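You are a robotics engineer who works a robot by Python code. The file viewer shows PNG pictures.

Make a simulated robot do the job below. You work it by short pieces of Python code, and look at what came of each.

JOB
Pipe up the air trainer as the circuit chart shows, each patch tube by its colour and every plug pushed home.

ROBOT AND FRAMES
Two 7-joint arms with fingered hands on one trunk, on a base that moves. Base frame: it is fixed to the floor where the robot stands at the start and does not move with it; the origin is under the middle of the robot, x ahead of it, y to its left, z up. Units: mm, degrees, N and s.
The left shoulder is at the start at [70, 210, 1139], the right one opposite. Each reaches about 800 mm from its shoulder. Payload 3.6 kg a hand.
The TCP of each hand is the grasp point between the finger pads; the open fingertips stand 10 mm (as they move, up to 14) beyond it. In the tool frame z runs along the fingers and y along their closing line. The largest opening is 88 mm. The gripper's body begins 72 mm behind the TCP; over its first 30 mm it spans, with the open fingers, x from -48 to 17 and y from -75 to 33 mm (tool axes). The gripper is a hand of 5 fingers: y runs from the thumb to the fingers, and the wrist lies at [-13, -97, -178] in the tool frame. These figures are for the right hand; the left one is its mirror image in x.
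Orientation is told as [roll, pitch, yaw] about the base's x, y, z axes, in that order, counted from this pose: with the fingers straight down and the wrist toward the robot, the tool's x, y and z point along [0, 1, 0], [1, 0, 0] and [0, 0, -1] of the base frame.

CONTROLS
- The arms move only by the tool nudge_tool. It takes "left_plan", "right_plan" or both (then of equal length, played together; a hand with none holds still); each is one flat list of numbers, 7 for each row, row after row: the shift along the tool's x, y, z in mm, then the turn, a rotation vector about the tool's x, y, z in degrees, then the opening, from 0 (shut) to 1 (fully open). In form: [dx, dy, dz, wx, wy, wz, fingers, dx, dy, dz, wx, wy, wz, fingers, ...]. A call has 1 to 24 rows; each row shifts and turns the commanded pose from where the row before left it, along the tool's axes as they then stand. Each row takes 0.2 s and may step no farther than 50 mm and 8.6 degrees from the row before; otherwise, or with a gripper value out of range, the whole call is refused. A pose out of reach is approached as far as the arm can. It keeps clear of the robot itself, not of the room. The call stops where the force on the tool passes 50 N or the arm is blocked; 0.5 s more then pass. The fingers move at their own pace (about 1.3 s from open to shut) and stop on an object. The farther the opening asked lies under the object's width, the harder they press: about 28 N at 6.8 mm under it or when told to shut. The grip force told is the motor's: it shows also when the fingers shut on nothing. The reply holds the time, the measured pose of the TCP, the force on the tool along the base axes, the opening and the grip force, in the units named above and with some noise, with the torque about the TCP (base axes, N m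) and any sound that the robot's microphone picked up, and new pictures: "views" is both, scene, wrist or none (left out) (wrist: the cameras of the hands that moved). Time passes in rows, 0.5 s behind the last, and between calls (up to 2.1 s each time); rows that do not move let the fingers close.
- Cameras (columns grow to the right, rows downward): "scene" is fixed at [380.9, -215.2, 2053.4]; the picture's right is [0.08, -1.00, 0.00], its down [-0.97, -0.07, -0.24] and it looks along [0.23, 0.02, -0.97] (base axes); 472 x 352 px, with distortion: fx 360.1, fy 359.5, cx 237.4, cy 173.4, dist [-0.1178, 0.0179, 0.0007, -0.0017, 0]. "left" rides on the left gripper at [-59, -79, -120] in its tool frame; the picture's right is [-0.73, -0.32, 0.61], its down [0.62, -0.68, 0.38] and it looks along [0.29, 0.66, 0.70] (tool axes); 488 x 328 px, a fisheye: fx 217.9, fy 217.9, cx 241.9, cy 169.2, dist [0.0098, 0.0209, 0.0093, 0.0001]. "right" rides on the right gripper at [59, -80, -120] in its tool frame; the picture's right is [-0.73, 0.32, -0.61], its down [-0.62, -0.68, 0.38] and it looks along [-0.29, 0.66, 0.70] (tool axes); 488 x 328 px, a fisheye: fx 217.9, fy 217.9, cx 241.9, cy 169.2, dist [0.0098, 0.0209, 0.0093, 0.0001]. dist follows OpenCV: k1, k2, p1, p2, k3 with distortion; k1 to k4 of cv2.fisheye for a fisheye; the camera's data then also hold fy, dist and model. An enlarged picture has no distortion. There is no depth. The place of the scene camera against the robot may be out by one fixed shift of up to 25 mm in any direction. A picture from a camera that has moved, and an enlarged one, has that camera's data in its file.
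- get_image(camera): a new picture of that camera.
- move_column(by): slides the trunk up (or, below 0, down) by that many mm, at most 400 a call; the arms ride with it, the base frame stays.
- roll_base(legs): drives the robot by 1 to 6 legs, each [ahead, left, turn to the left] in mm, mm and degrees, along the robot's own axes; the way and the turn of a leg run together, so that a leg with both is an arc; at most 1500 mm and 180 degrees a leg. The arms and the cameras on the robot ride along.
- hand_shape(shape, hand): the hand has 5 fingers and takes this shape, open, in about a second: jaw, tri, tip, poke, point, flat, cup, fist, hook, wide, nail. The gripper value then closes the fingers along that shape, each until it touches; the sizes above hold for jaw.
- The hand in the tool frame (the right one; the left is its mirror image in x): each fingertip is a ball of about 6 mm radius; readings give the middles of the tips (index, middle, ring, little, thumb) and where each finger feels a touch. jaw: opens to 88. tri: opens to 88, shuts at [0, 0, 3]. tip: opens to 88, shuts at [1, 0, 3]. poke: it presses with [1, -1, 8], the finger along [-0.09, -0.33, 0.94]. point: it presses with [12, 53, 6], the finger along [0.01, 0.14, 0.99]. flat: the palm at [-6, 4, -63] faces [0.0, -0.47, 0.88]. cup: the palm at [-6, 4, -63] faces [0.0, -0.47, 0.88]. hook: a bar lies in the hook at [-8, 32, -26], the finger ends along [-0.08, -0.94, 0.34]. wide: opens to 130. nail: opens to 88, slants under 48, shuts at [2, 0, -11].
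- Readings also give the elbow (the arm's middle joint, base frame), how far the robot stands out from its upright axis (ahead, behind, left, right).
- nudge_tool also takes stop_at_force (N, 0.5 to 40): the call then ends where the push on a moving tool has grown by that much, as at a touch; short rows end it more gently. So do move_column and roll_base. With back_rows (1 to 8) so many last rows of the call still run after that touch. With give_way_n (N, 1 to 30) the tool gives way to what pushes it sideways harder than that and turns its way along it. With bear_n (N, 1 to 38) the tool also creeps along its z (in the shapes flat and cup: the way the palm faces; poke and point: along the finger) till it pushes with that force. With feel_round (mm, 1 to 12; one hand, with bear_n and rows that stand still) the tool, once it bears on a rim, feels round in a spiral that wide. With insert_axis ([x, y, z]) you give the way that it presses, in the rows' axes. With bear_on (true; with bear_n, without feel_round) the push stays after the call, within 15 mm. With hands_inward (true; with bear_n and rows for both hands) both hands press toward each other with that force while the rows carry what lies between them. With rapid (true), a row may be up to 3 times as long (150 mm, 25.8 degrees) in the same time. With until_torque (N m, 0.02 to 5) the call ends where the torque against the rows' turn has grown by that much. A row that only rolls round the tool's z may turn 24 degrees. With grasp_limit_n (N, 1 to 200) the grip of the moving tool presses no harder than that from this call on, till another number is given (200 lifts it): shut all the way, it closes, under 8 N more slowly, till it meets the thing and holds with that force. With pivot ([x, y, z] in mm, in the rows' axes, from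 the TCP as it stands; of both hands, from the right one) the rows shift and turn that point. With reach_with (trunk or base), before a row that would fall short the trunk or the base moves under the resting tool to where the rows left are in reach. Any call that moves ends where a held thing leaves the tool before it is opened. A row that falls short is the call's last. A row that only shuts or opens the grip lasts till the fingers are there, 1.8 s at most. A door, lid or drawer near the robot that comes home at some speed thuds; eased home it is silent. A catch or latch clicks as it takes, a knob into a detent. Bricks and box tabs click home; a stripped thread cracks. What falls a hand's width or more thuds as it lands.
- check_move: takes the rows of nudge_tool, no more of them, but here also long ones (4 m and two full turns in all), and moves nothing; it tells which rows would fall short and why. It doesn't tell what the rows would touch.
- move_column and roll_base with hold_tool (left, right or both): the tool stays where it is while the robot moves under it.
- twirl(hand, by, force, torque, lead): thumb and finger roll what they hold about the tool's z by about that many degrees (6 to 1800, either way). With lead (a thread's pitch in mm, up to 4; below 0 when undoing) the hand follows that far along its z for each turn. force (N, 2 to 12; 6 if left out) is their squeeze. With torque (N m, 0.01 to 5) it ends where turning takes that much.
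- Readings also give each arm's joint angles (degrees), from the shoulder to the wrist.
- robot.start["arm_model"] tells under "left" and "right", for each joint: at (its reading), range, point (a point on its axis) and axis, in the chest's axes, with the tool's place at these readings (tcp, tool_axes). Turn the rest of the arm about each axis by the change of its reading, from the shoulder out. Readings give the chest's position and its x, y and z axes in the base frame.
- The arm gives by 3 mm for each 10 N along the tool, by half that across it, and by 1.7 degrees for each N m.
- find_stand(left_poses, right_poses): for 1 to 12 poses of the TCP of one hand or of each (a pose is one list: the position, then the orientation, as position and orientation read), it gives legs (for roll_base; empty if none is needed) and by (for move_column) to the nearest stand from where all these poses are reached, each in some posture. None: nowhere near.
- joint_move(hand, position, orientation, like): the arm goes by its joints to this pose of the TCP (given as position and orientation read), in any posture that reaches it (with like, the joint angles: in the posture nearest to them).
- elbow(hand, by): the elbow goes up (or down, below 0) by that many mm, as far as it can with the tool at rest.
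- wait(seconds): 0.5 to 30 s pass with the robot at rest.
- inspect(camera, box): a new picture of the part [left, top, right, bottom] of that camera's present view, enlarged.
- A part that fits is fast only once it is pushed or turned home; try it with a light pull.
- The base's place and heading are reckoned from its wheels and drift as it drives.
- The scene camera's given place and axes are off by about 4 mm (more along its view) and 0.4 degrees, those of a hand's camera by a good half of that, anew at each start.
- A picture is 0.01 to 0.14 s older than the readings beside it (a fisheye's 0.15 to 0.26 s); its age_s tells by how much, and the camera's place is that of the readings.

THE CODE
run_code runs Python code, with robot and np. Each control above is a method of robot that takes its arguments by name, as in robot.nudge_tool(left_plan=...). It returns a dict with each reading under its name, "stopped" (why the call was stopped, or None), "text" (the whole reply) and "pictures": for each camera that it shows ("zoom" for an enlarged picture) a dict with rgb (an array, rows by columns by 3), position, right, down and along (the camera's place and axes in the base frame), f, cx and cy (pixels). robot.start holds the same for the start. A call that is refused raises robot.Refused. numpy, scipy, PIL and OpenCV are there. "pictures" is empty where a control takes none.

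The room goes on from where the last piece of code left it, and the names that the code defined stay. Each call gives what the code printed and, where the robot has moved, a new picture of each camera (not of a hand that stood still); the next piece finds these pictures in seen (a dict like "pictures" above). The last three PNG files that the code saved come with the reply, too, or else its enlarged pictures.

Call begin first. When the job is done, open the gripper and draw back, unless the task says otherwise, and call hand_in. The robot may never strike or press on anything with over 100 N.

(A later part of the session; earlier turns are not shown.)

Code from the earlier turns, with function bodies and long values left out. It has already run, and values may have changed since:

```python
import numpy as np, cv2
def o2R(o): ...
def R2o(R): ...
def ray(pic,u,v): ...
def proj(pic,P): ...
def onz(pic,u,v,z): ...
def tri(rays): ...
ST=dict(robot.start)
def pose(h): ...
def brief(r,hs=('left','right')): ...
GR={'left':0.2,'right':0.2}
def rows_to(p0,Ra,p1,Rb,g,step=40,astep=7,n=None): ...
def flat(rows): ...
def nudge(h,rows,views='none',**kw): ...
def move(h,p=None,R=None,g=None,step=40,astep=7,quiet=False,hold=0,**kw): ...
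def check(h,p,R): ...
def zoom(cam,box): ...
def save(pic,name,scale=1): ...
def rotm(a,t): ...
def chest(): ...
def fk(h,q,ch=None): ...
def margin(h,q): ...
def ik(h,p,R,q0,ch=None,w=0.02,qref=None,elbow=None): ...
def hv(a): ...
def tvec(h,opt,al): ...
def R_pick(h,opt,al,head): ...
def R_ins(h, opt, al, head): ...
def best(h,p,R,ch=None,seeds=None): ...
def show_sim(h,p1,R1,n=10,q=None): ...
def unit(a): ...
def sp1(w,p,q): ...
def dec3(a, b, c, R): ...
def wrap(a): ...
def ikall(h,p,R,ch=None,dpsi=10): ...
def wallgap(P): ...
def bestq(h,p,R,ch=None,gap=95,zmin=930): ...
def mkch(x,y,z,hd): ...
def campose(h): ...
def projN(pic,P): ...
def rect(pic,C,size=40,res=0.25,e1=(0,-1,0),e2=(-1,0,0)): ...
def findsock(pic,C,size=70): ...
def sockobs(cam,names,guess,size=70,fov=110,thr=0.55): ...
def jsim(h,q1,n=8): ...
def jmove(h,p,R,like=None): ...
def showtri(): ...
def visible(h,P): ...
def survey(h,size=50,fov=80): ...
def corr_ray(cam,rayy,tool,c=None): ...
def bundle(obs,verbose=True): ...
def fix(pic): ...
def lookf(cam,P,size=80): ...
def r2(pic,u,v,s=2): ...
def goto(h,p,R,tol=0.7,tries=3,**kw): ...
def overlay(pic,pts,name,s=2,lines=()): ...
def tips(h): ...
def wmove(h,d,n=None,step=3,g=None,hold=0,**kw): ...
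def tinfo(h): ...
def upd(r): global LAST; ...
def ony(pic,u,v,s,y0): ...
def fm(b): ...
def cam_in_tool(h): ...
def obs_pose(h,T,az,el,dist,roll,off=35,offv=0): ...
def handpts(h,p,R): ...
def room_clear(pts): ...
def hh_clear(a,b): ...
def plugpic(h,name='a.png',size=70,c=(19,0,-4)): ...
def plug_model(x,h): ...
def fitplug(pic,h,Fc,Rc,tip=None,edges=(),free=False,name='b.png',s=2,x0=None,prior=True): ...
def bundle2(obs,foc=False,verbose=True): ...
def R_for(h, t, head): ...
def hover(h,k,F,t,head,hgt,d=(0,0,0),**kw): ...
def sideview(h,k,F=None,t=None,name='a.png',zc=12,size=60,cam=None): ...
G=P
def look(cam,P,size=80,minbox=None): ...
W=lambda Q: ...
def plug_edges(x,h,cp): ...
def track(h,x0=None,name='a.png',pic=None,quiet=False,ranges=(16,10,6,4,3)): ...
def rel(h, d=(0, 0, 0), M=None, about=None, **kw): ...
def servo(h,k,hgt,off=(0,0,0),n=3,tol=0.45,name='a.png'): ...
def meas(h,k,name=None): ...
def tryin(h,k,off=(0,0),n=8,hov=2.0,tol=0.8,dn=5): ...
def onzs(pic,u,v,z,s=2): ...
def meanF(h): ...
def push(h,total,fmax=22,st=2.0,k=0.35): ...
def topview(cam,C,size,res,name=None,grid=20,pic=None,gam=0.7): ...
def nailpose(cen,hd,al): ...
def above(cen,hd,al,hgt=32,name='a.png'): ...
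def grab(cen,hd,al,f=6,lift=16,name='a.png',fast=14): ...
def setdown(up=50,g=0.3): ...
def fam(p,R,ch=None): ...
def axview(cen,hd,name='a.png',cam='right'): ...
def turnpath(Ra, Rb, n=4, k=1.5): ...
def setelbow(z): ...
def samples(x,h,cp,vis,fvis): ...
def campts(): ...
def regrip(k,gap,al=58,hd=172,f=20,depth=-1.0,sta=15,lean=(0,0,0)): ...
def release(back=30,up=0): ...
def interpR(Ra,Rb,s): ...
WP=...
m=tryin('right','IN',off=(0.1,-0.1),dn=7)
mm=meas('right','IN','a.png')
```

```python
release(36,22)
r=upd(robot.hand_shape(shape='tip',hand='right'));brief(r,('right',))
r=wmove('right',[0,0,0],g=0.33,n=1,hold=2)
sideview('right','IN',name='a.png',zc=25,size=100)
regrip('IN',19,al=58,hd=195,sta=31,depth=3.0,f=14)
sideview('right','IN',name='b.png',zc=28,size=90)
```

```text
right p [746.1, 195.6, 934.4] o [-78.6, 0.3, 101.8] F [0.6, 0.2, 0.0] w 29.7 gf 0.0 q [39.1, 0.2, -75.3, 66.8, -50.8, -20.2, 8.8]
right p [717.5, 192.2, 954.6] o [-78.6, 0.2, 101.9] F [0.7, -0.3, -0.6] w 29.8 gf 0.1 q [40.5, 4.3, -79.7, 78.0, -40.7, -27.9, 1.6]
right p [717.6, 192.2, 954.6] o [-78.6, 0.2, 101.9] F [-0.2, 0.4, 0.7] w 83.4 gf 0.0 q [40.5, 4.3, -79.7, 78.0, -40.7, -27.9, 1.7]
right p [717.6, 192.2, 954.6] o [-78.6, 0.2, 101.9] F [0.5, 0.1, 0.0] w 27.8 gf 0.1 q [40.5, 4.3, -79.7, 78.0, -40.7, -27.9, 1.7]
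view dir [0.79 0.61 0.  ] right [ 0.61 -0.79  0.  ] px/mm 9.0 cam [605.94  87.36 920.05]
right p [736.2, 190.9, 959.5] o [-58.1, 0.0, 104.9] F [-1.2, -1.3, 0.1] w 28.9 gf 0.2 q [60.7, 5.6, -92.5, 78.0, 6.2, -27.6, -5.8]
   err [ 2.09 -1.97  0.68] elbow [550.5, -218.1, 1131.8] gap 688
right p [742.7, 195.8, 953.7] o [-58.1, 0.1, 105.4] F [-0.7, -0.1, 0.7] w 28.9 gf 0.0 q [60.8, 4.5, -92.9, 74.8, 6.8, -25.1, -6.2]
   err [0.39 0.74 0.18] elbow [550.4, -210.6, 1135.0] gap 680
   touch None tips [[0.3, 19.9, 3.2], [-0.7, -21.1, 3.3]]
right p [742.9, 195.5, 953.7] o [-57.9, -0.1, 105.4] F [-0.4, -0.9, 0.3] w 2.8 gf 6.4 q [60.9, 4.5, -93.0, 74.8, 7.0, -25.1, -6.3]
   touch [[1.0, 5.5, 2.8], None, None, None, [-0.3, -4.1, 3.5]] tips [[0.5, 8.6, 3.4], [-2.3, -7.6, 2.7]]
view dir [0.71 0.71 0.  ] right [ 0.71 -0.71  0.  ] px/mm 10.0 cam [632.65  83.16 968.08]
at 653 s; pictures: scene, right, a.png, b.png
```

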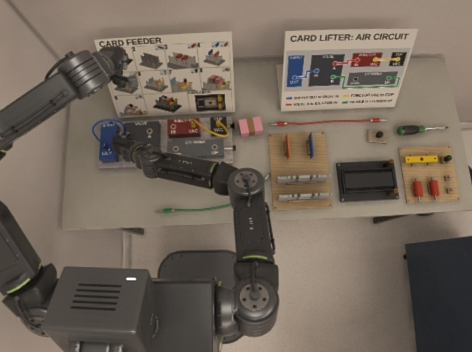

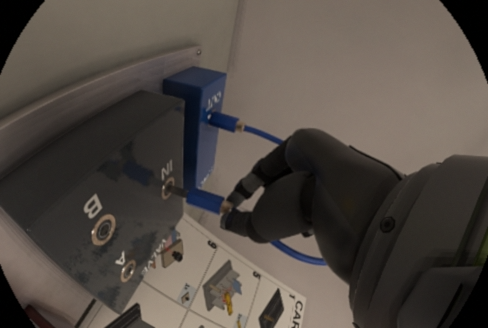

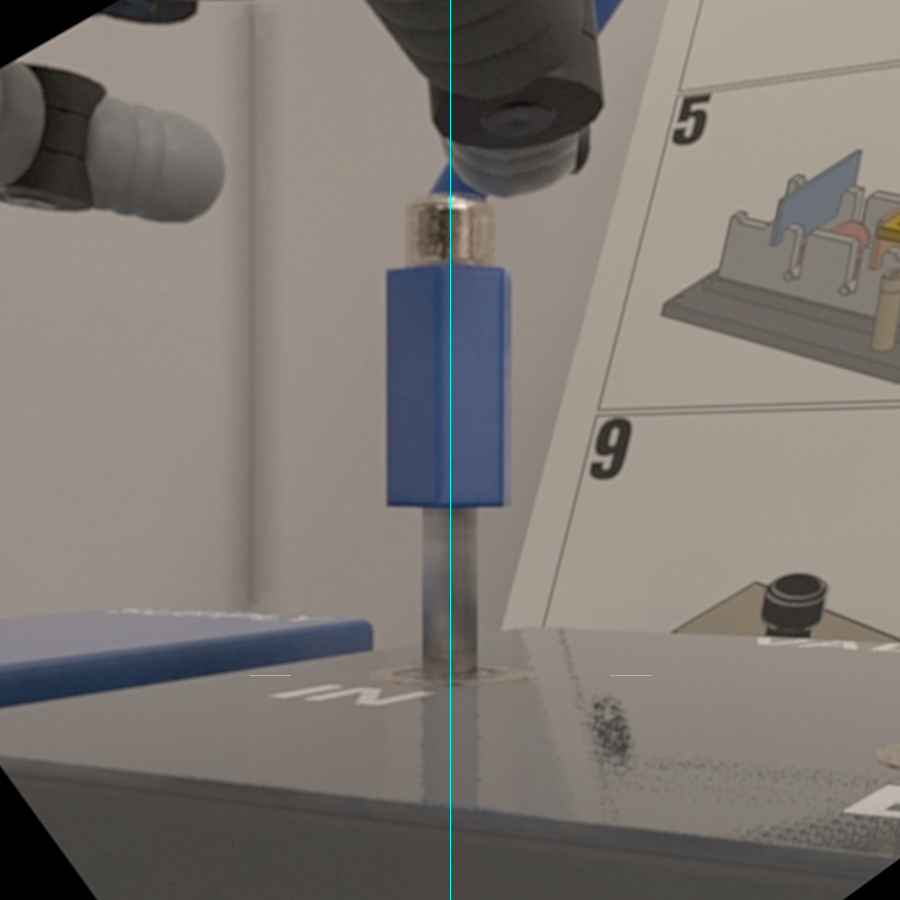

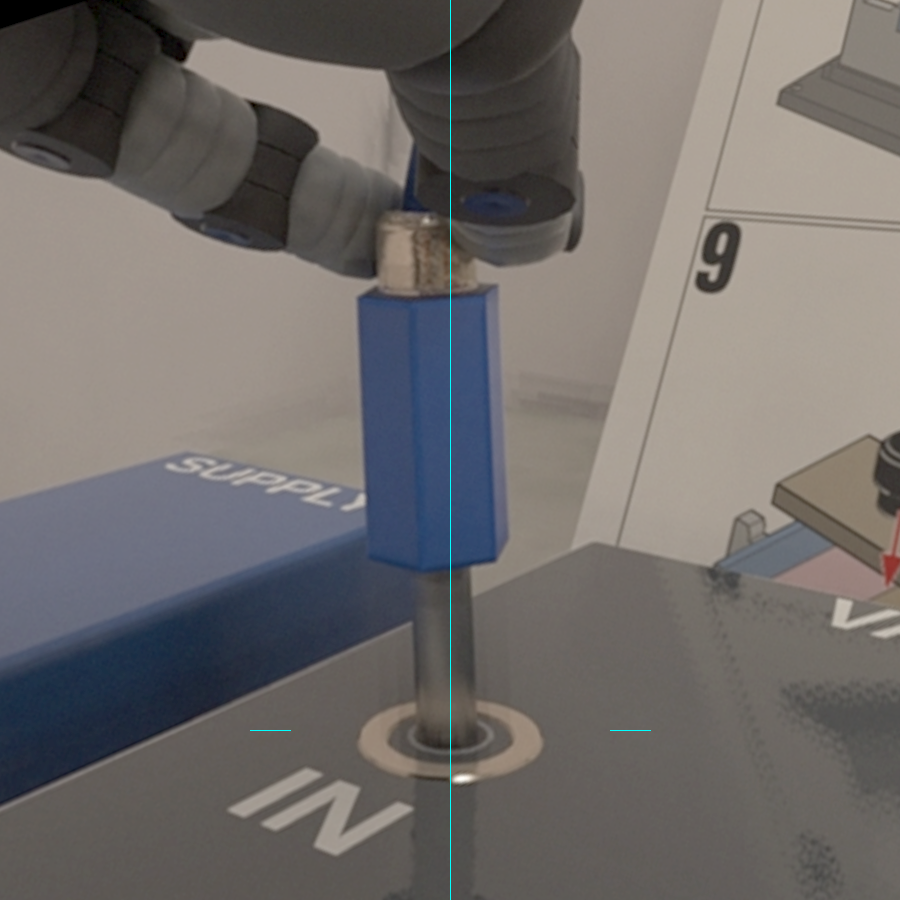

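```python
r=wmove('right',[1.1,-1.1,-1.0],n=2,hold=2);tinfo('right')
Fm=push('right',20,fmax=20,k=0.15)
tinfo('right');print(ST['right_grip_force'])
sideview('right','IN',name='b.png',zc=20,size=80)
```

```text
right p [743.8, 193.6, 953.7] o [-57.9, -0.1, 105.4] F [-0.3, -0.6, 2.4] w 1.9 gf 13.2 q [60.8, 4.7, -92.9, 74.9, 6.9, -25.0, -6.3]
   touch [[1.0, 6.2, 2.7], None, None, None, [-0.2, -3.2, 2.8]] tips [[0.8, 8.8, 4.0], [-1.6, -7.1, 3.2]]
  z 954.9 [743.2 195.1] F [ 0.48 -0.28  5.61] w 2.0 
  z 950.4 [742.  193.5] F [ 0.2  -0.46  3.75] w 2.0 
  z 948.9 [743.  194.8] F [ 0.58 -0.2   3.92] w 2.0 
  z 948.3 [743.8 193.8] F [0.46 0.06 5.08] w 2.0 
  z 946.7 [742.6 193.7] F [ 1.39 -0.5   7.3 ] w 2.0 
  z 945.6 [742.8 194.2] F [ 0.69 -0.39  9.41] w 2.3 
  z 943.8 [743.4 194.2] F [ 2.33  0.17 11.2 ] w 2.3 
  z 944.1 [742.4 195.2] F [ 1.71 -0.36 12.58] w 2.3 
  z 941.5 [742.5 194.5] F [ 1.36  0.78 14.21] w 1.9 
  z 937.4 [741.9 194.2] F [ 0.03 -1.13 12.26] w 1.9 
  z 937.0 [743.6 195.1] F [ 0.71 -0.17 11.25] w 2.0 
  z 933.4 [743.1 195.2] F [ 0.3  -1.22 11.7 ] w 2.0 
   touch [[2.1, 5.8, 4.6], None, None, None, [-3.4, -3.4, 2.2]] tips [[0.9, 8.9, 3.7], [-5.9, -4.8, 2.0]]
Traceback (most recent call last):
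  File "code129", line 3, in <module>
    tinfo('right');print(ST['right_grip_force'])
                         ~~^^^^^^^^^^^^^^^^^^^^
KeyError: 'right_grip_force'
at 666 s; pictures: scene, right
```

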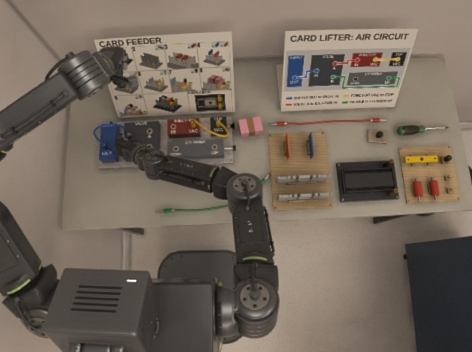

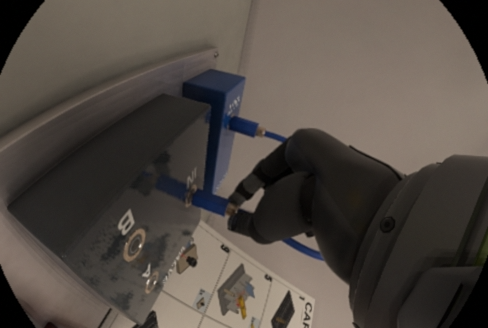

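```python
Fm=push('right',12,fmax=18.5,k=0.15)
tinfo('right')
sideview('right','IN',name='b.png',zc=15,size=70)
```

```text
>> heard: snap
  z 931.2 [743.5 193.1] F [ 0.43 -1.01 11.07] w 2.0 
  z 930.7 [743.4 193.1] F [ 1.13 -1.17 14.83] w 2.0 
  z 931.1 [743.4 194.5] F [ 1.45  0.47 17.3 ] w 2.0 
  z 929.3 [743. 194.] F [ 1.22 -0.4  21.78] w 2.0 
   touch [[1.6, 7.5, 3.8], None, None, None, [-4.4, -3.7, 2.0]] tips [[0.9, 8.9, 3.7], [-8.4, -5.0, 1.4]]
view dir [0.7  0.71 0.  ] right [ 0.71 -0.7   0.  ] px/mm 12.857142857142858 cam [632.35  81.14 941.95]
at 670 s; pictures: scene, right, b.png
```

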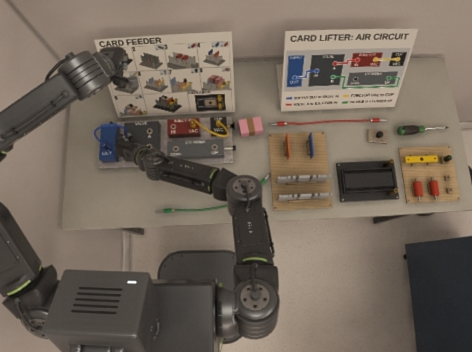

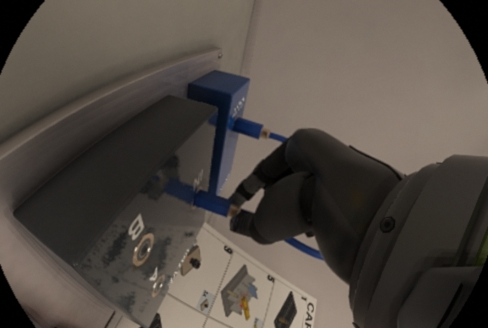

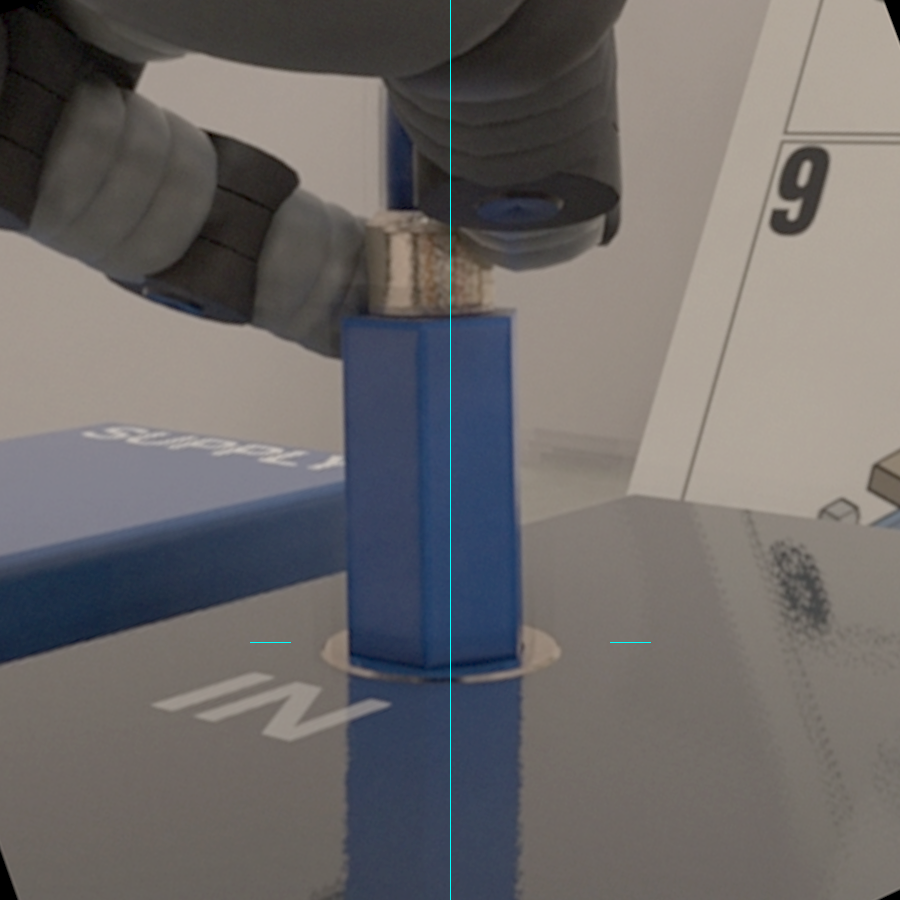

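```python
release(45,20)
sideview('right','OUT',name='a.png',zc=15,size=70)
r=wmove('right',[-50,-90,50],step=15)
topview('scene',[790,-440,857],(640,420),0.6,'b.png',50)
topview('scene',[720,60,900],(640,420),0.6,'c.png',50)
```

```text
right p [733.6, 192.5, 932.2] o [-57.9, 0.0, 105.3] F [0.1, -0.9, -0.1] w 29.1 gf 0.0 q [56.7, 4.5, -91.5, 73.6, 2.8, -24.1, -6.5]
right p [700.1, 182.5, 952.0] o [-57.9, 0.0, 105.3] F [0.0, -0.3, -0.6] w 30.0 gf 0.0 q [56.0, 8.8, -90.9, 86.3, 1.9, -32.5, -6.4]
view dir [0.51 0.86 0.  ] right [ 0.86 -0.51  0.  ] px/mm 12.857142857142858 cam [590.55  69.06 965.08]
right p [650.5, 93.0, 999.8] o [-57.9, 0.0, 105.3] F [-0.1, -0.5, 0.5] w 30.0 gf 0.0 q [57.7, 27.3, -91.3, 115.4, 2.5, -43.1, -5.6]
at 679 s; pictures: scene, right, a.png, b.png, c.png
```

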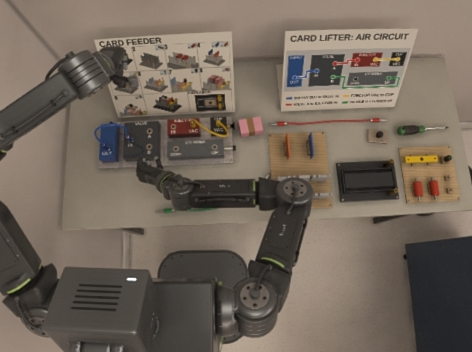

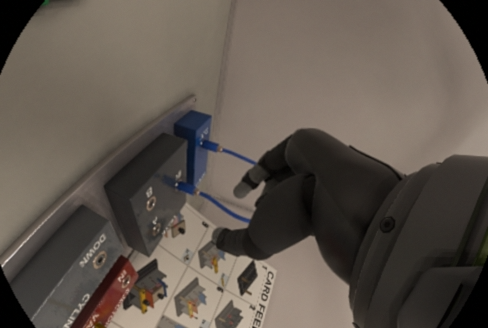

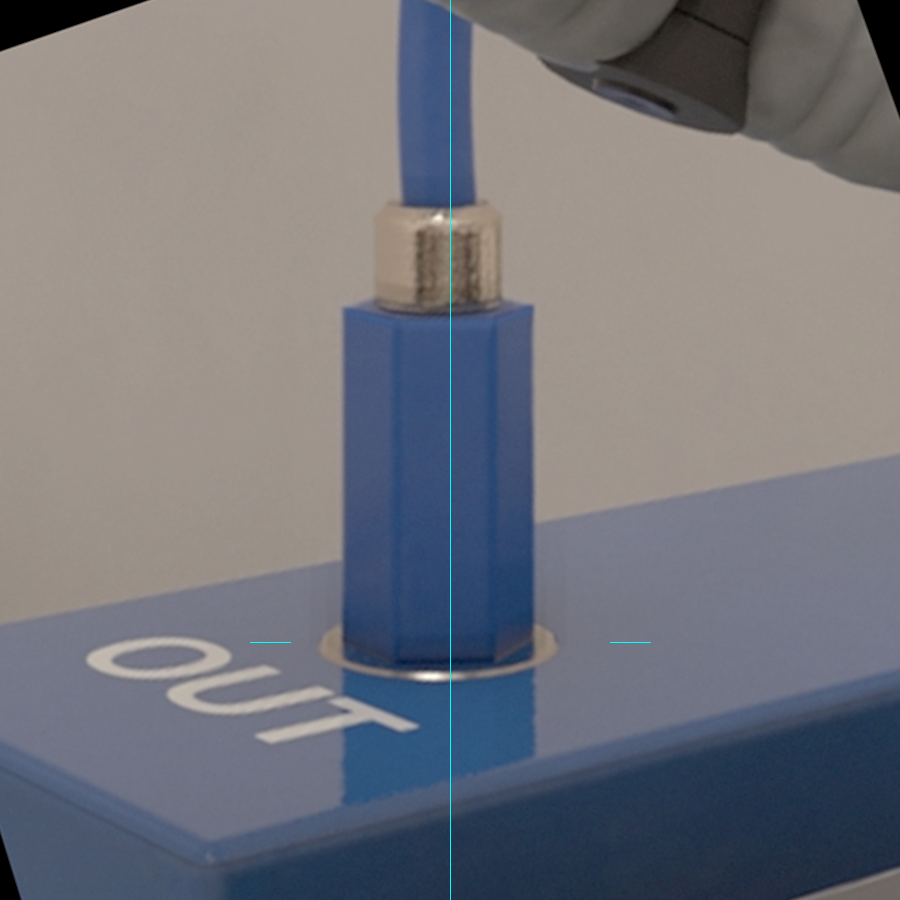

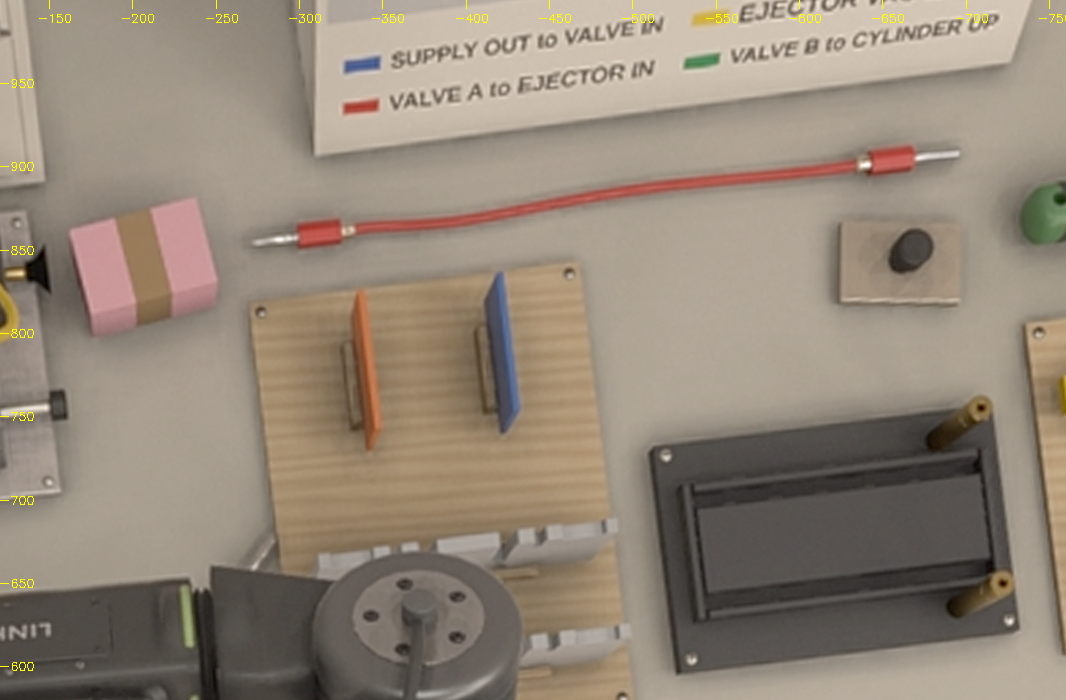

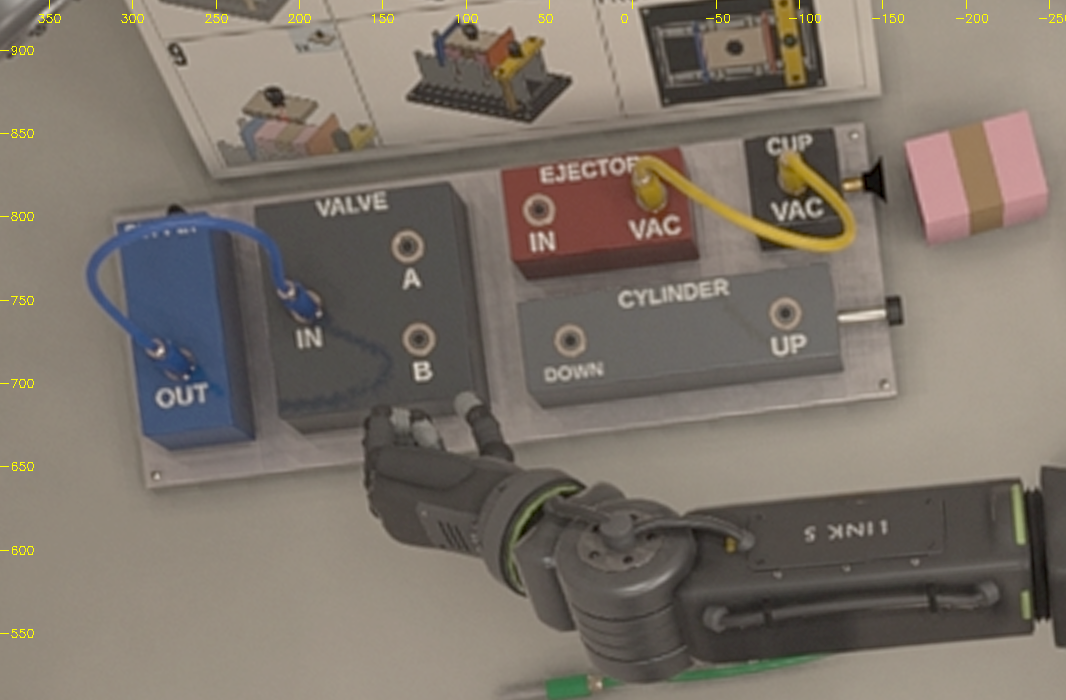

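```python
r=upd(robot.hand_shape(shape='nail',hand='right'));GR['right']=0.22
cr=np.array([885,-497,853.8])
p1,R1=nailpose(cr,100,86)
print(p1,R2o(R1),'cam',p1+R1@np.array([63,-84,-128.]))
fam(p1,R1)
p,R=pose('right')
WP=[(np.array([620,-60,1030.]),interpR(R,R1,0.4)),(np.array([680,-300,1060.]),interpR(R,R1,0.85)),(p1+[-30,0,150],R1)]
rows=[];pa,Ra=p,R
for pb,Rb in WP:
    rows+=rows_to(pa,Ra,pb,Rb,0,n=5);pa,Ra=pb,Rb
print(robot.check_move(right_plan=flat(rows))['text'])
for pb,Rb in WP:
    print(pb,R2o(Rb))
    s=ikall('right',pb,Rb,None);s.sort(key=lambda a:a[2][2])
    for a in s[::4]: print('   ',int(a[0]),a[1].round(0),a[2].round(0))
```

```text
[ 885.96 -499.56  844.89] [ 4.  0. 10.] cam [ 793.87 -461.05  976.97]
every row is in reach
right fingertips at the last pose, as now bent (base frame): [[904.0, -492.0, 994.0], [854.0, -511.0, 1034.0], [854.0, -526.0, 1040.0], [855.0, -536.0, 1045.0], [806.0, -509.0, 994.0]]
[ 620.  -60. 1030.] [-34.01 -13.33  67.82]
    3 [ -7.  -2. -17. 140.  10. -76. -53.] [ 271. -222.  977.]
    1 [-12. -20. -10. 140.   9. -79. -72.] [ 243. -135.  999.]
    3 [ 27.  43. -56. 140.   7. -66.   8.] [ 426. -421. 1077.]
    3 [  79.   48. -111.  140.    1.  -63.   50.] [ 526. -427. 1233.]
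[ 680. -300. 1060.] [-3.79 -6.78 23.24]
    6 [  2.  54.   5. 129.  51. -75.  11.] [ 344. -486. 1106.]
    15 [  1.  71.  -4. 129.  54. -60.  23.] [ 345. -527. 1185.]
    15 [ 64.  87. -76. 129.  53. -45.  37.] [ 358. -541. 1272.]
    15 [-26. 107.   5. 129.  46. -31.  56.] [ 381. -525. 1357.]
    15 [-26. 125.  -5. 129.  21. -20.  92.] [ 412. -483. 1429.]
    13 [-27. 134.  -8. 129.  -1. -19. 120.] [ 428. -453. 1457.]
    4 [-29. 142. -12. 129. 158.  21. -33.] [ 446. -418. 1480.]
[ 855.96 -499.56  994.89] [ 4.  0. 10.]
    5 [ 51.  30.  24.  44.  26. -76. -42.] [ 519. -384. 1143.]
    3 [ 53.  27.  33.  44.  17. -77. -46.] [ 527. -372. 1145.]
    2 [ 56.  24.  41.  44.   9. -78. -49.] [ 535. -361. 1149.]
    15 [ 49.  45. -12.  44.  59. -66. -30.] [ 493. -433. 1161.]
    18 [  51.   48.  -22.   44. -113.   62.  152.] [ 489. -443. 1171.]
    18 [  54.   51.  -34.   44. -104.   59.  153.] [ 486. -452. 1183.]
    18 [ 57.  54. -46.  44. -95.  55. 154.] [ 485. -459. 1196.]
    18 [ 63.  56. -60.  44. -86.  51. 154.] [ 485. -464. 1209.]
    18 [ 69.  58. -74.  44. -76.  47. 153.] [ 487. -467. 1224.]
    20 [ 75.  58. -89.  44. -66.  44. 151.] [ 489. -468. 1238.]
    23 [  82.   58. -104.   44.  -54.   40.  148.] [ 494. -466. 1252.]
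    27 [  89.   56. -119.   44.  -42.   38.  144.] [ 499. -463. 1266.]
    14 [  94.   54. -133.   44.  -28.   35.  139.] [ 505. -457. 1278.]
    7 [ 96.  25. 140.  44. -93. -52. -81.] [ 571. -358. 1292.]
at 680 s; pictures: scene, right
```

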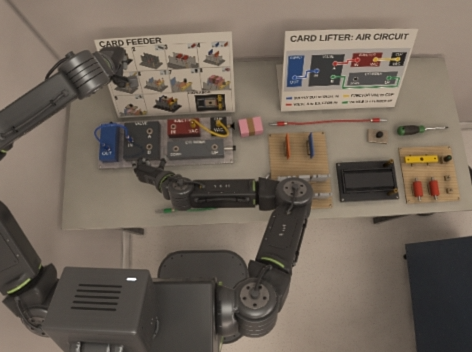

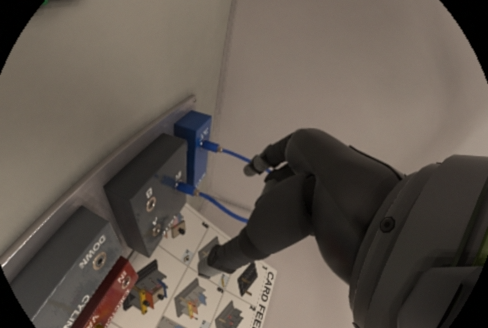

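```python
print(ST['chest position'],ST['left_elbow'],pose('left')[0])
for y,x in((-490,884),(-470,880)):
  for hd in(97,85):
    for al in(90,100):
        out=[]
        for dz in(0,60,100,140,180):
            p,R=nailpose([x,y,853.8+dz],hd,al);s=ikall('right',p,R,None);s.sort(key=lambda a:-a[0])
            out.append((dz,int(s[0][0]),int(s[0][1][3])) if s else (dz,None))
        print(y,hd,al,out,'cam',nailpose([x,y,853.8],hd,al)[0]+R@np.array([63,-84,-128.]))
```

```text
[197.3, -40.2, 1284.2] [460.9, 299.5, 1465.8] [ 770.9   92.2 1304.1]
-490 97 90 [(0, None), (60, None), (100, 20, 22), (140, 32, 34), (180, 38, 40)] cam [ 793.85 -440.92  973.1 ]
-490 97 100 [(0, None), (60, 26, 28), (100, 38, 40), (140, 44, 46), (180, 41, 51)] cam [ 791.43 -421.26  960.92]
-490 85 90 [(0, None), (60, 20, 22), (100, 35, 37), (140, 42, 44), (180, 39, 48)] cam [ 806.02 -423.25  973.1 ]
-490 85 100 [(0, None), (60, 32, 34), (100, 42, 44), (140, 41, 50), (180, 38, 54)] cam [ 807.75 -403.52  960.92]
-470 97 90 [(0, None), (60, 21, 23), (100, 35, 37), (140, 41, 44), (180, 39, 48)] cam [ 789.85 -420.92  973.1 ]
-470 97 100 [(0, None), (60, 37, 39), (100, 46, 48), (140, 44, 53), (180, 41, 57)] cam [ 787.43 -401.26  960.92]
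-470 85 90 [(0, None), (60, 34, 36), (100, 43, 45), (140, 43, 51), (180, 40, 55)] cam [ 802.02 -403.25  973.1 ]
-470 85 100 [(0, 12, 14), (60, 41, 43), (100, 43, 51), (140, 40, 56), (180, 37, 60)] cam [ 803.75 -383.52  960.92]
at 680 s; pictures: none, as the robot has not moved
```

```python
cr=np.array([884,-490,853.8])
p1,R1=nailpose(cr,99,93)
p,R=pose('right')
def plan(WP,n=5,sk=4):
    rows=[];pa,Ra=pose('right')
    for pb,Rb in WP:
        rows+=rows_to(pa,Ra,np.array(pb,float),Rb,0.2,n=n);pa,Ra=np.array(pb,float),Rb
    print(robot.check_move(right_plan=flat(rows))['text'].split('right fingertips')[0])
    for pb,Rb in WP:
        pb=np.array(pb,float)
        print(pb,R2o(Rb),'cam',pb+Rb@np.array([63,-84,-128.]),'wrist',pb+Rb@np.array([-13,-97,-178.]))
        s=ikall('right',pb,Rb,None);s.sort(key=lambda a:a[2][2])
        for a in s[::sk]: print('   ',int(a[0]),a[1].round(0),a[2].round(0))
WP=[([680,-20,1020.],interpR(R,R1,0.15)),([690,-200,1040.],interpR(R,R1,0.4)),([760,-340,1060.],interpR(R,R1,0.75)),([830,-440,1080],R1)]
plan(WP)
```

```text
every row is in reach

[ 680.  -20. 1020.] [-50.99  -6.08  91.69] cam [ 543.51 -110.94 1042.54] wrist [ 553.15 -133.19 1131.18]
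    14 [  3.   2. -18. 125.  26. -66. -78.] [ 327. -242.  979.]
    18 [  6.  11. -23. 125.  26. -62. -69.] [ 347. -281.  985.]
    18 [ 10.  18. -29. 125.  25. -58. -60.] [ 368. -317.  997.]
    18 [ 21.  32. -44. 125.  22. -51. -39.] [ 417. -376. 1040.]
    18 [ 39.  42. -65. 125.  15. -45. -16.] [ 467. -411. 1102.]
    18 [  86.   41. -118.  125.   -8.  -43.   37.] [ 549. -399. 1253.]
    1 [ 109.   24. -146.  125.  -21.  -49.   74.] [ 575. -321. 1354.]
[ 690. -200. 1040.] [-36.7  -11.91  67.29] cam [ 535.93 -239.15 1086.23] wrist [ 552.84 -279.15 1167.22]
    5 [  0.  15.   7. 132.  39. -75. -58.] [ 324. -321.  989.]
    11 [ -1.  33.  -2. 132.  41. -63. -43.] [ 329. -404. 1026.]
    11 [  3.  51. -13. 132.  39. -51. -26.] [ 346. -470. 1086.]
    11 [ 16.  67. -34. 132.  31. -40.  -4.] [ 374. -511. 1163.]
    11 [ 100.   73. -128.  132.    4.  -32.   42.] [ 428. -515. 1287.]
    11 [-50. 131.  12. 132. -27. -38.  91.] [ 483. -452. 1393.]
[ 760. -340. 1060.] [-15.28  -9.13  32.14] cam [ 625.14 -313.11 1152.18] wrist [ 637.09 -376.62 1217.52]
    1 [ 15.  36.   9. 112.  43. -80. -22.] [ 396. -415. 1055.]
    13 [ 14.  52.  -2. 112.  50. -67. -10.] [ 384. -475. 1108.]
    31 [ 32.  75. -37. 112.  56. -47.   8.] [ 385. -525. 1217.]
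    23 [ 108.   79. -123.  112.   55.  -33.   23.] [ 399. -528. 1296.]
    2 [ 107.  -20.  122.  112.  -46.  -75. -136.] [ 563. -129. 1356.]
    7 [ 114.  -16.  130.  112.  -49.  -69. -142.] [ 561. -152. 1389.]
    10 [ 120.  -10.  137.  112.  -52.  -62. -148.] [ 556. -180. 1418.]
    3 [125.  -4. 143. 112. 125.  55.  26.] [ 548. -211. 1442.]
    0 [-39. 147. -10. 112. 134.  21. -18.] [ 483. -394. 1465.]
[ 830. -440. 1080.] [-3.  0.  9.] cam [ 736.14 -384.38 1204.53] wrist [ 734.77 -458.8  1258.44]
    4 [ 42.  51. -14.  79.  52. -77.  -5.] [ 461. -460. 1156.]
    0 [ 84.  -7.  86.  79. -48. -80. -78.] [ 589. -204. 1252.]
    5 [ 90.  -7.  95.  79. 125.  75.  97.] [ 591. -204. 1281.]
    11 [ 96.  -6. 103.  79. 119.  70.  94.] [ 591. -209. 1310.]
    17 [102.  -4. 112.  79. 113.  64.  91.] [ 588. -218. 1338.]
    21 [108.  -1. 120.  79. 106.  58.  88.] [ 583. -231. 1363.]
    16 [-49. 128.  15.  79. 126. -22.  -4.] [ 474. -460. 1391.]
    9 [-47. 134.   5.  79. -34.  18. 163.] [ 485. -440. 1410.]
    0 [ -48.  147.  -10.   79. -156.  -17.  -62.] [ 509. -393. 1433.]
at 680 s; pictures: scene
```

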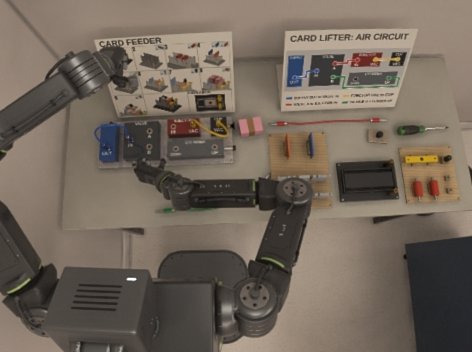

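```python
WP[-1]=([850,-470,1085],R1)
for pb,Rb in WP:
    r=move('right',pb,Rb,step=25,astep=6)
    if r['stopped']: break
if not r['stopped']:
    r=upd(robot.move_column(by=-105,stop_at_force=10));brief(r,('right','left'));print(ST['chest position'],ST['left_elbow'])
    topview('right',[880,-470,856],(320,220),0.32,'a.png',20)
```

```text
right p [679.6, -21.4, 1021.1] o [-51.1, -6.1, 91.7] F [-0.1, -1.0, 0.5] w 22.2 gf 8.2 q [56.0, 45.9, -84.5, 125.7, 6.8, -42.7, 3.0]
   err [-0.4 -1.4  1.1] ang 0.11
right p [688.2, -200.4, 1037.4] o [-36.5, -11.8, 67.2] F [0.1, 0.7, -0.9] w 19.6 gf 0.0 q [52.5, 75.6, -76.0, 132.8, 18.0, -34.3, 18.2]
   err [-1.8 -0.4 -2.6] ang 0.23
right p [762.3, -340.2, 1061.8] o [-15.0, -9.2, 32.2] F [0.1, -0.3, 0.1] w 19.6 gf 0.0 q [61.4, 79.8, -70.1, 112.2, 57.1, -40.6, 14.3]
   err [ 2.3 -0.2  1.8] ang 0.31
right p [848.5, -469.1, 1086.7] o [-3.2, -0.1, 9.1] F [-0.5, -1.4, 0.2] w 19.6 gf 0.0 q [71.3, 65.7, -65.7, 69.2, 78.4, -56.6, -2.3]
   err [-1.5  0.9  1.7] ang 0.24
right p [848.4, -470.0, 981.0] o [-3.3, -0.2, 9.0] F [0.2, -0.3, 0.3] w 19.6 gf 0.0 q [71.2, 65.5, -65.8, 69.0, 78.3, -56.3, -2.2]
left p [770.9, 89.2, 1200.2] o [-0.1, -0.2, 5.7] F [-0.2, 0.9, -0.2] w 17.5 gf 0.1 q [129.6, 24.3, -111.6, 86.4, 93.7, -69.3, 61.1]
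[197.0, -41.4, 1188.0] [460.0, 299.2, 1362.3]
at 696 s; pictures: scene, right, left, a.png
```

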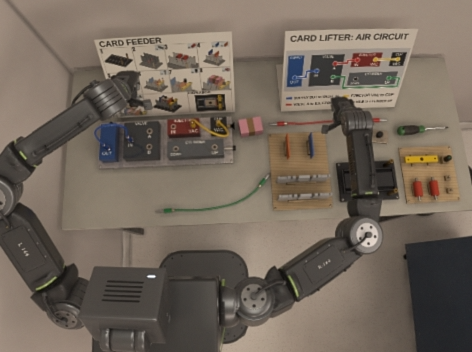

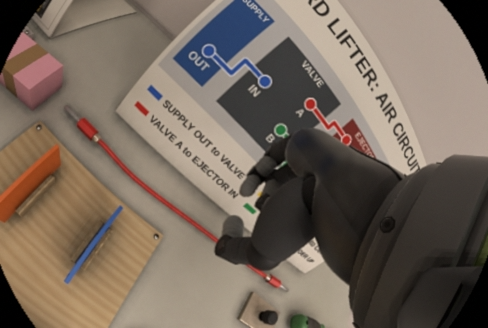

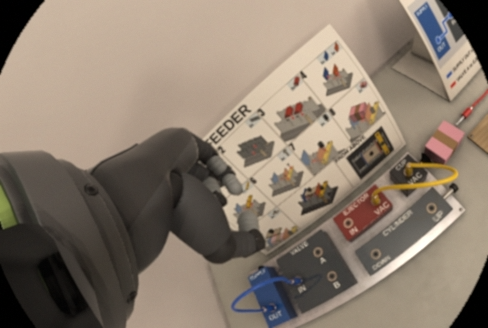

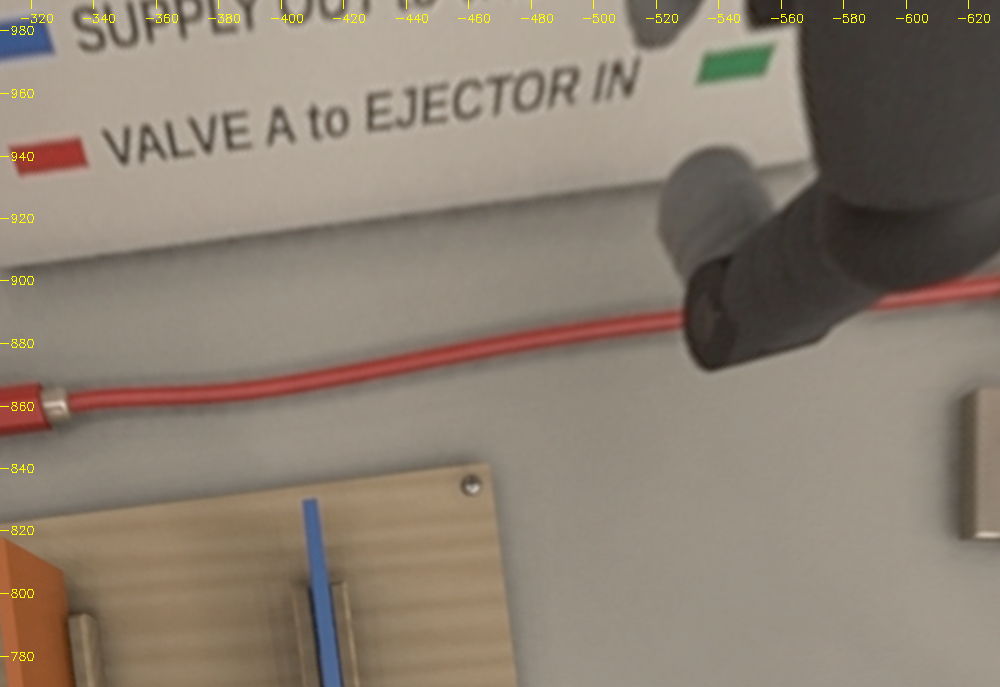

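```python
GR['right']=0.2
cr=np.array([883,-490,856.5])
p1,R1=nailpose(cr,98,92)
r=move('right',p1+[-4,0,75],R1,step=12,astep=4,stop_at_force=4)
r=move('right',p1+[0,0,32],R1,step=5,astep=4,stop_at_force=3);tinfo('right')
axview(np.array([883,-490,853.7]),98,'a.png')
z=lookf('right',p1+[20,0,25],200);save(cv2.resize(np.asarray(z['rgb'],np.uint8),None,fx=2,fy=2,interpolation=cv2.INTER_CUBIC),'b.png')
topview('scene',[880,-480,900],(300,220),0.3,'c.png',20)
```

```text
right p [879.5, -492.1, 926.0] o [-2.0, 0.0, 8.2] F [1.3, 0.3, 0.8] w 18.3 gf 0.0 q [68.3, 55.1, -63.6, 46.9, 83.6, -51.2, -16.9]
   err [-0.5   1.4   3.08] ang 0.2
right p [884.0, -492.5, 878.1] o [-1.7, 0.2, 7.7] F [-0.3, -0.7, -0.5] w 18.3 gf 0.1 q [64.7, 49.9, -61.8, 38.0, 85.4, -46.8, -22.6]
   err [ 0.    1.   -1.82] ang 0.47
   touch None tips [[2.1, 15.1, -11.3], [2.1, -14.8, -11.9]]
at 703 s; pictures: scene, right, a.png, b.png, c.png
```

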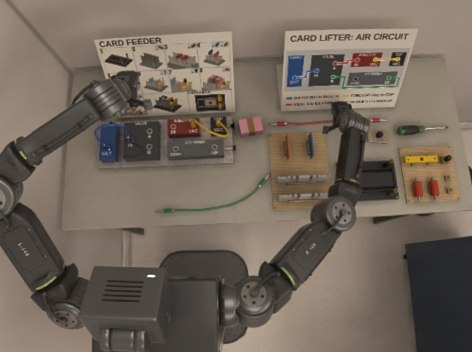

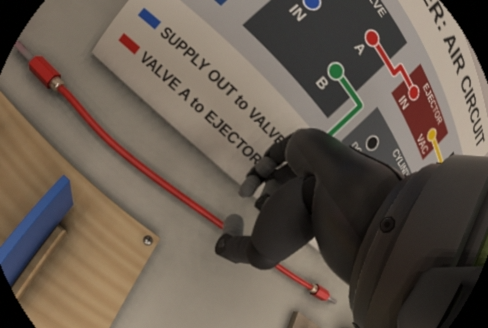

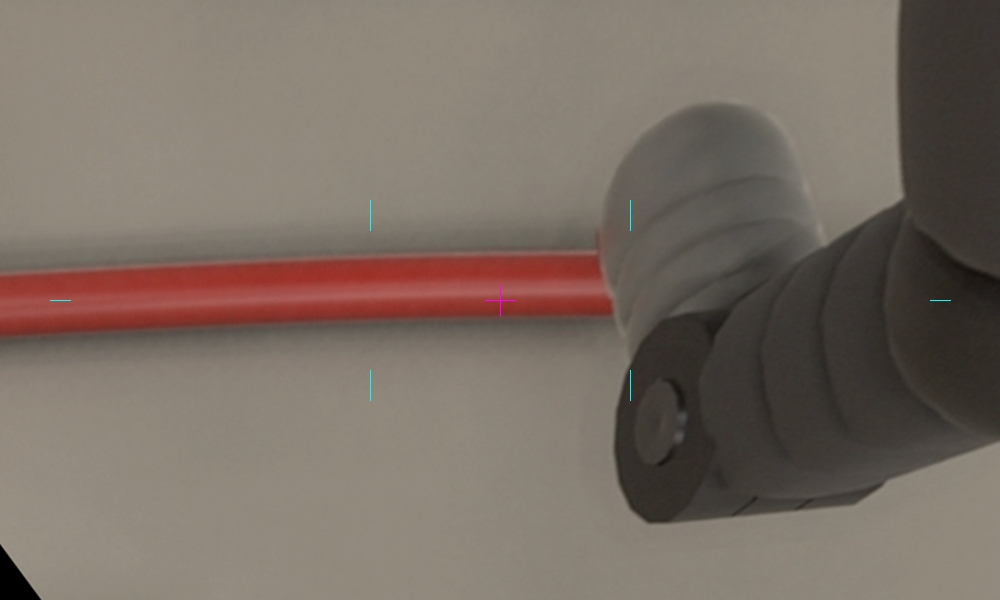

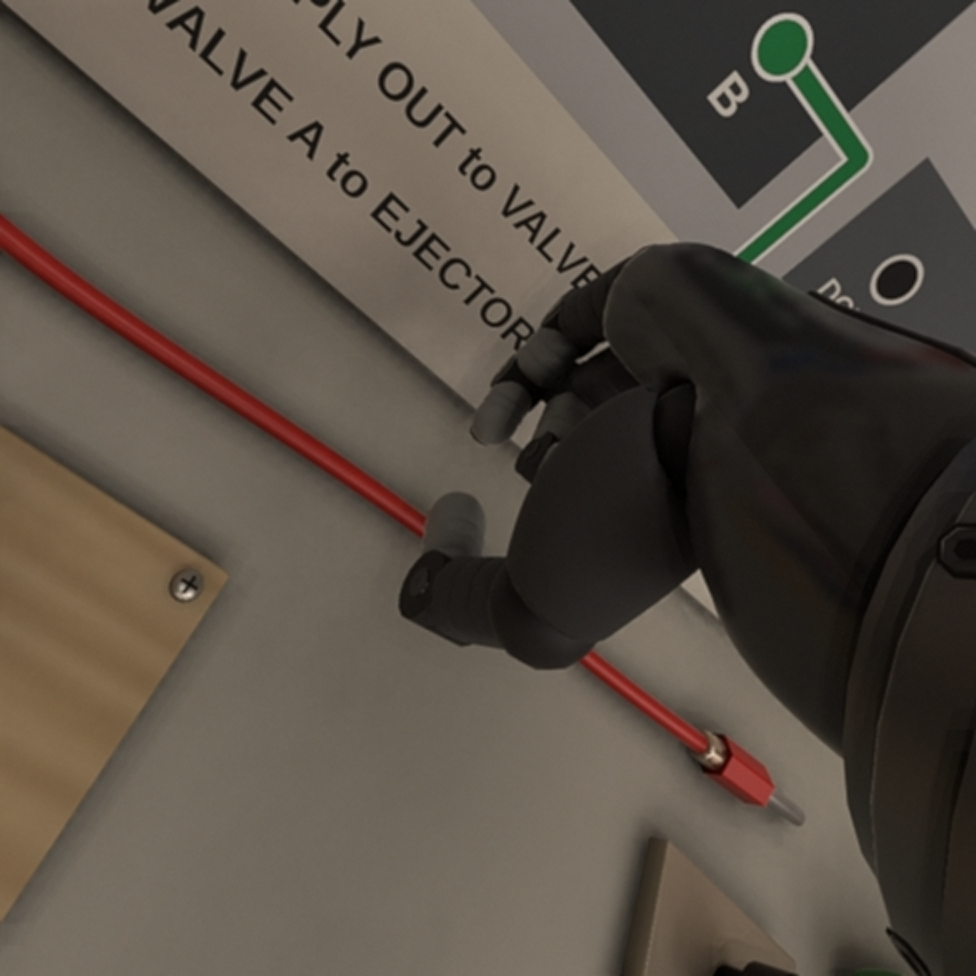

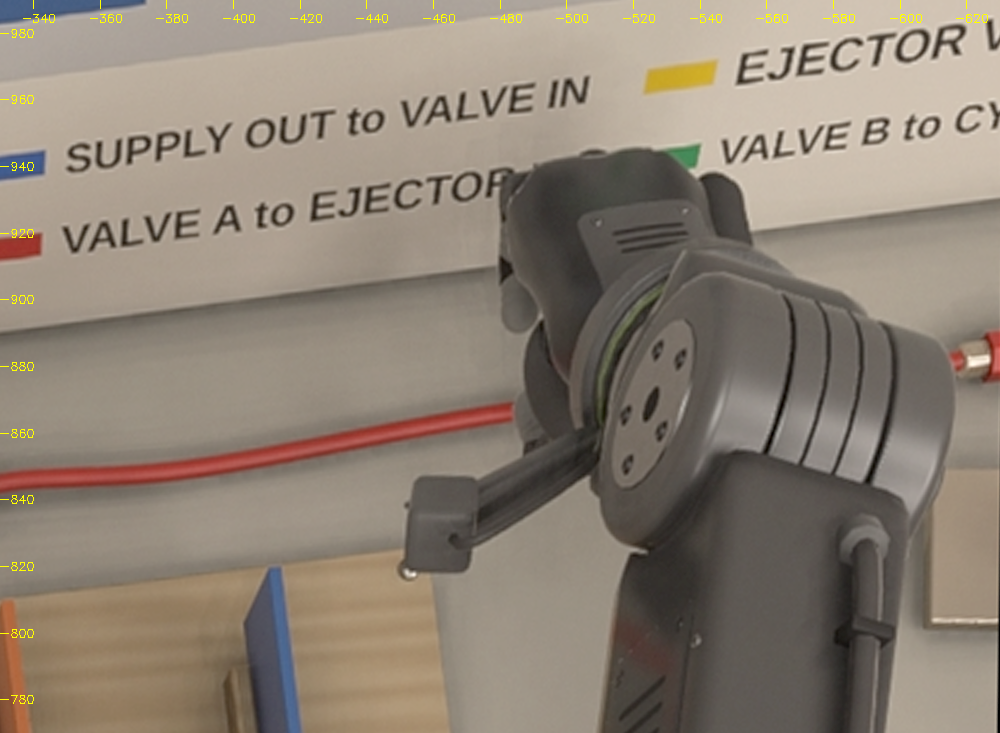

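```python
ok=grab(np.array([883.8,-490,856.8]),98,92,f=7,lift=16,name='a.png',fast=24)
```

```text
right p [885.7, -493.0, 871.8] o [-2.1, 0.1, 8.1] F [-0.2, 0.0, 0.0] w 18.3 gf 0.1 q [64.3, 48.9, -61.4, 36.1, 85.8, -46.3, -24.6]
   err [ 0.9   0.5  -0.42] elbow [507.5, -434.4, 1104.6] gap 899
right p [885.3, -495.6, 846.6] o [-2.1, 0.1, 8.2] F [-1.1, 0.1, 2.1] w 17.3 gf 0.2 q [63.1, 44.7, -59.0, 28.0, 87.9, -44.5, -31.4]
STOPPED stopped in row 23 (right hand): the force on the tool changed by as much as was asked; the commanded pose now lies on the row's line, as far along as the tool got
   touch [[5.6, 10.9, -4.2], None, None, None, None] tips [[1.8, 14.6, -10.1], [2.1, -14.8, -11.9]]
   vs plan [ 0.5  -2.1  -1.62]
right p [885.2, -495.1, 846.7] o [-2.1, 0.1, 8.2] F [0.9, 0.0, 2.8] w 0.0 gf 6.9 q [63.1, 44.7, -59.0, 27.9, 87.9, -44.5, -31.4]
   touch [[6.8, 3.1, -4.3], None, None, None, None] tips [[3.8, 5.0, -10.9], [1.8, -7.8, -10.9]]
right p [885.6, -493.3, 861.3] o [-2.1, 0.2, 8.2] F [-1.1, -0.6, -0.6] w 0.0 gf 6.9 q [63.3, 47.6, -59.8, 33.7, 85.9, -45.8, -26.8]
   touch None tips [[3.8, 5.0, -10.9], [1.8, -7.8, -10.9]]
at 712 s; pictures: scene, right, a.png
```

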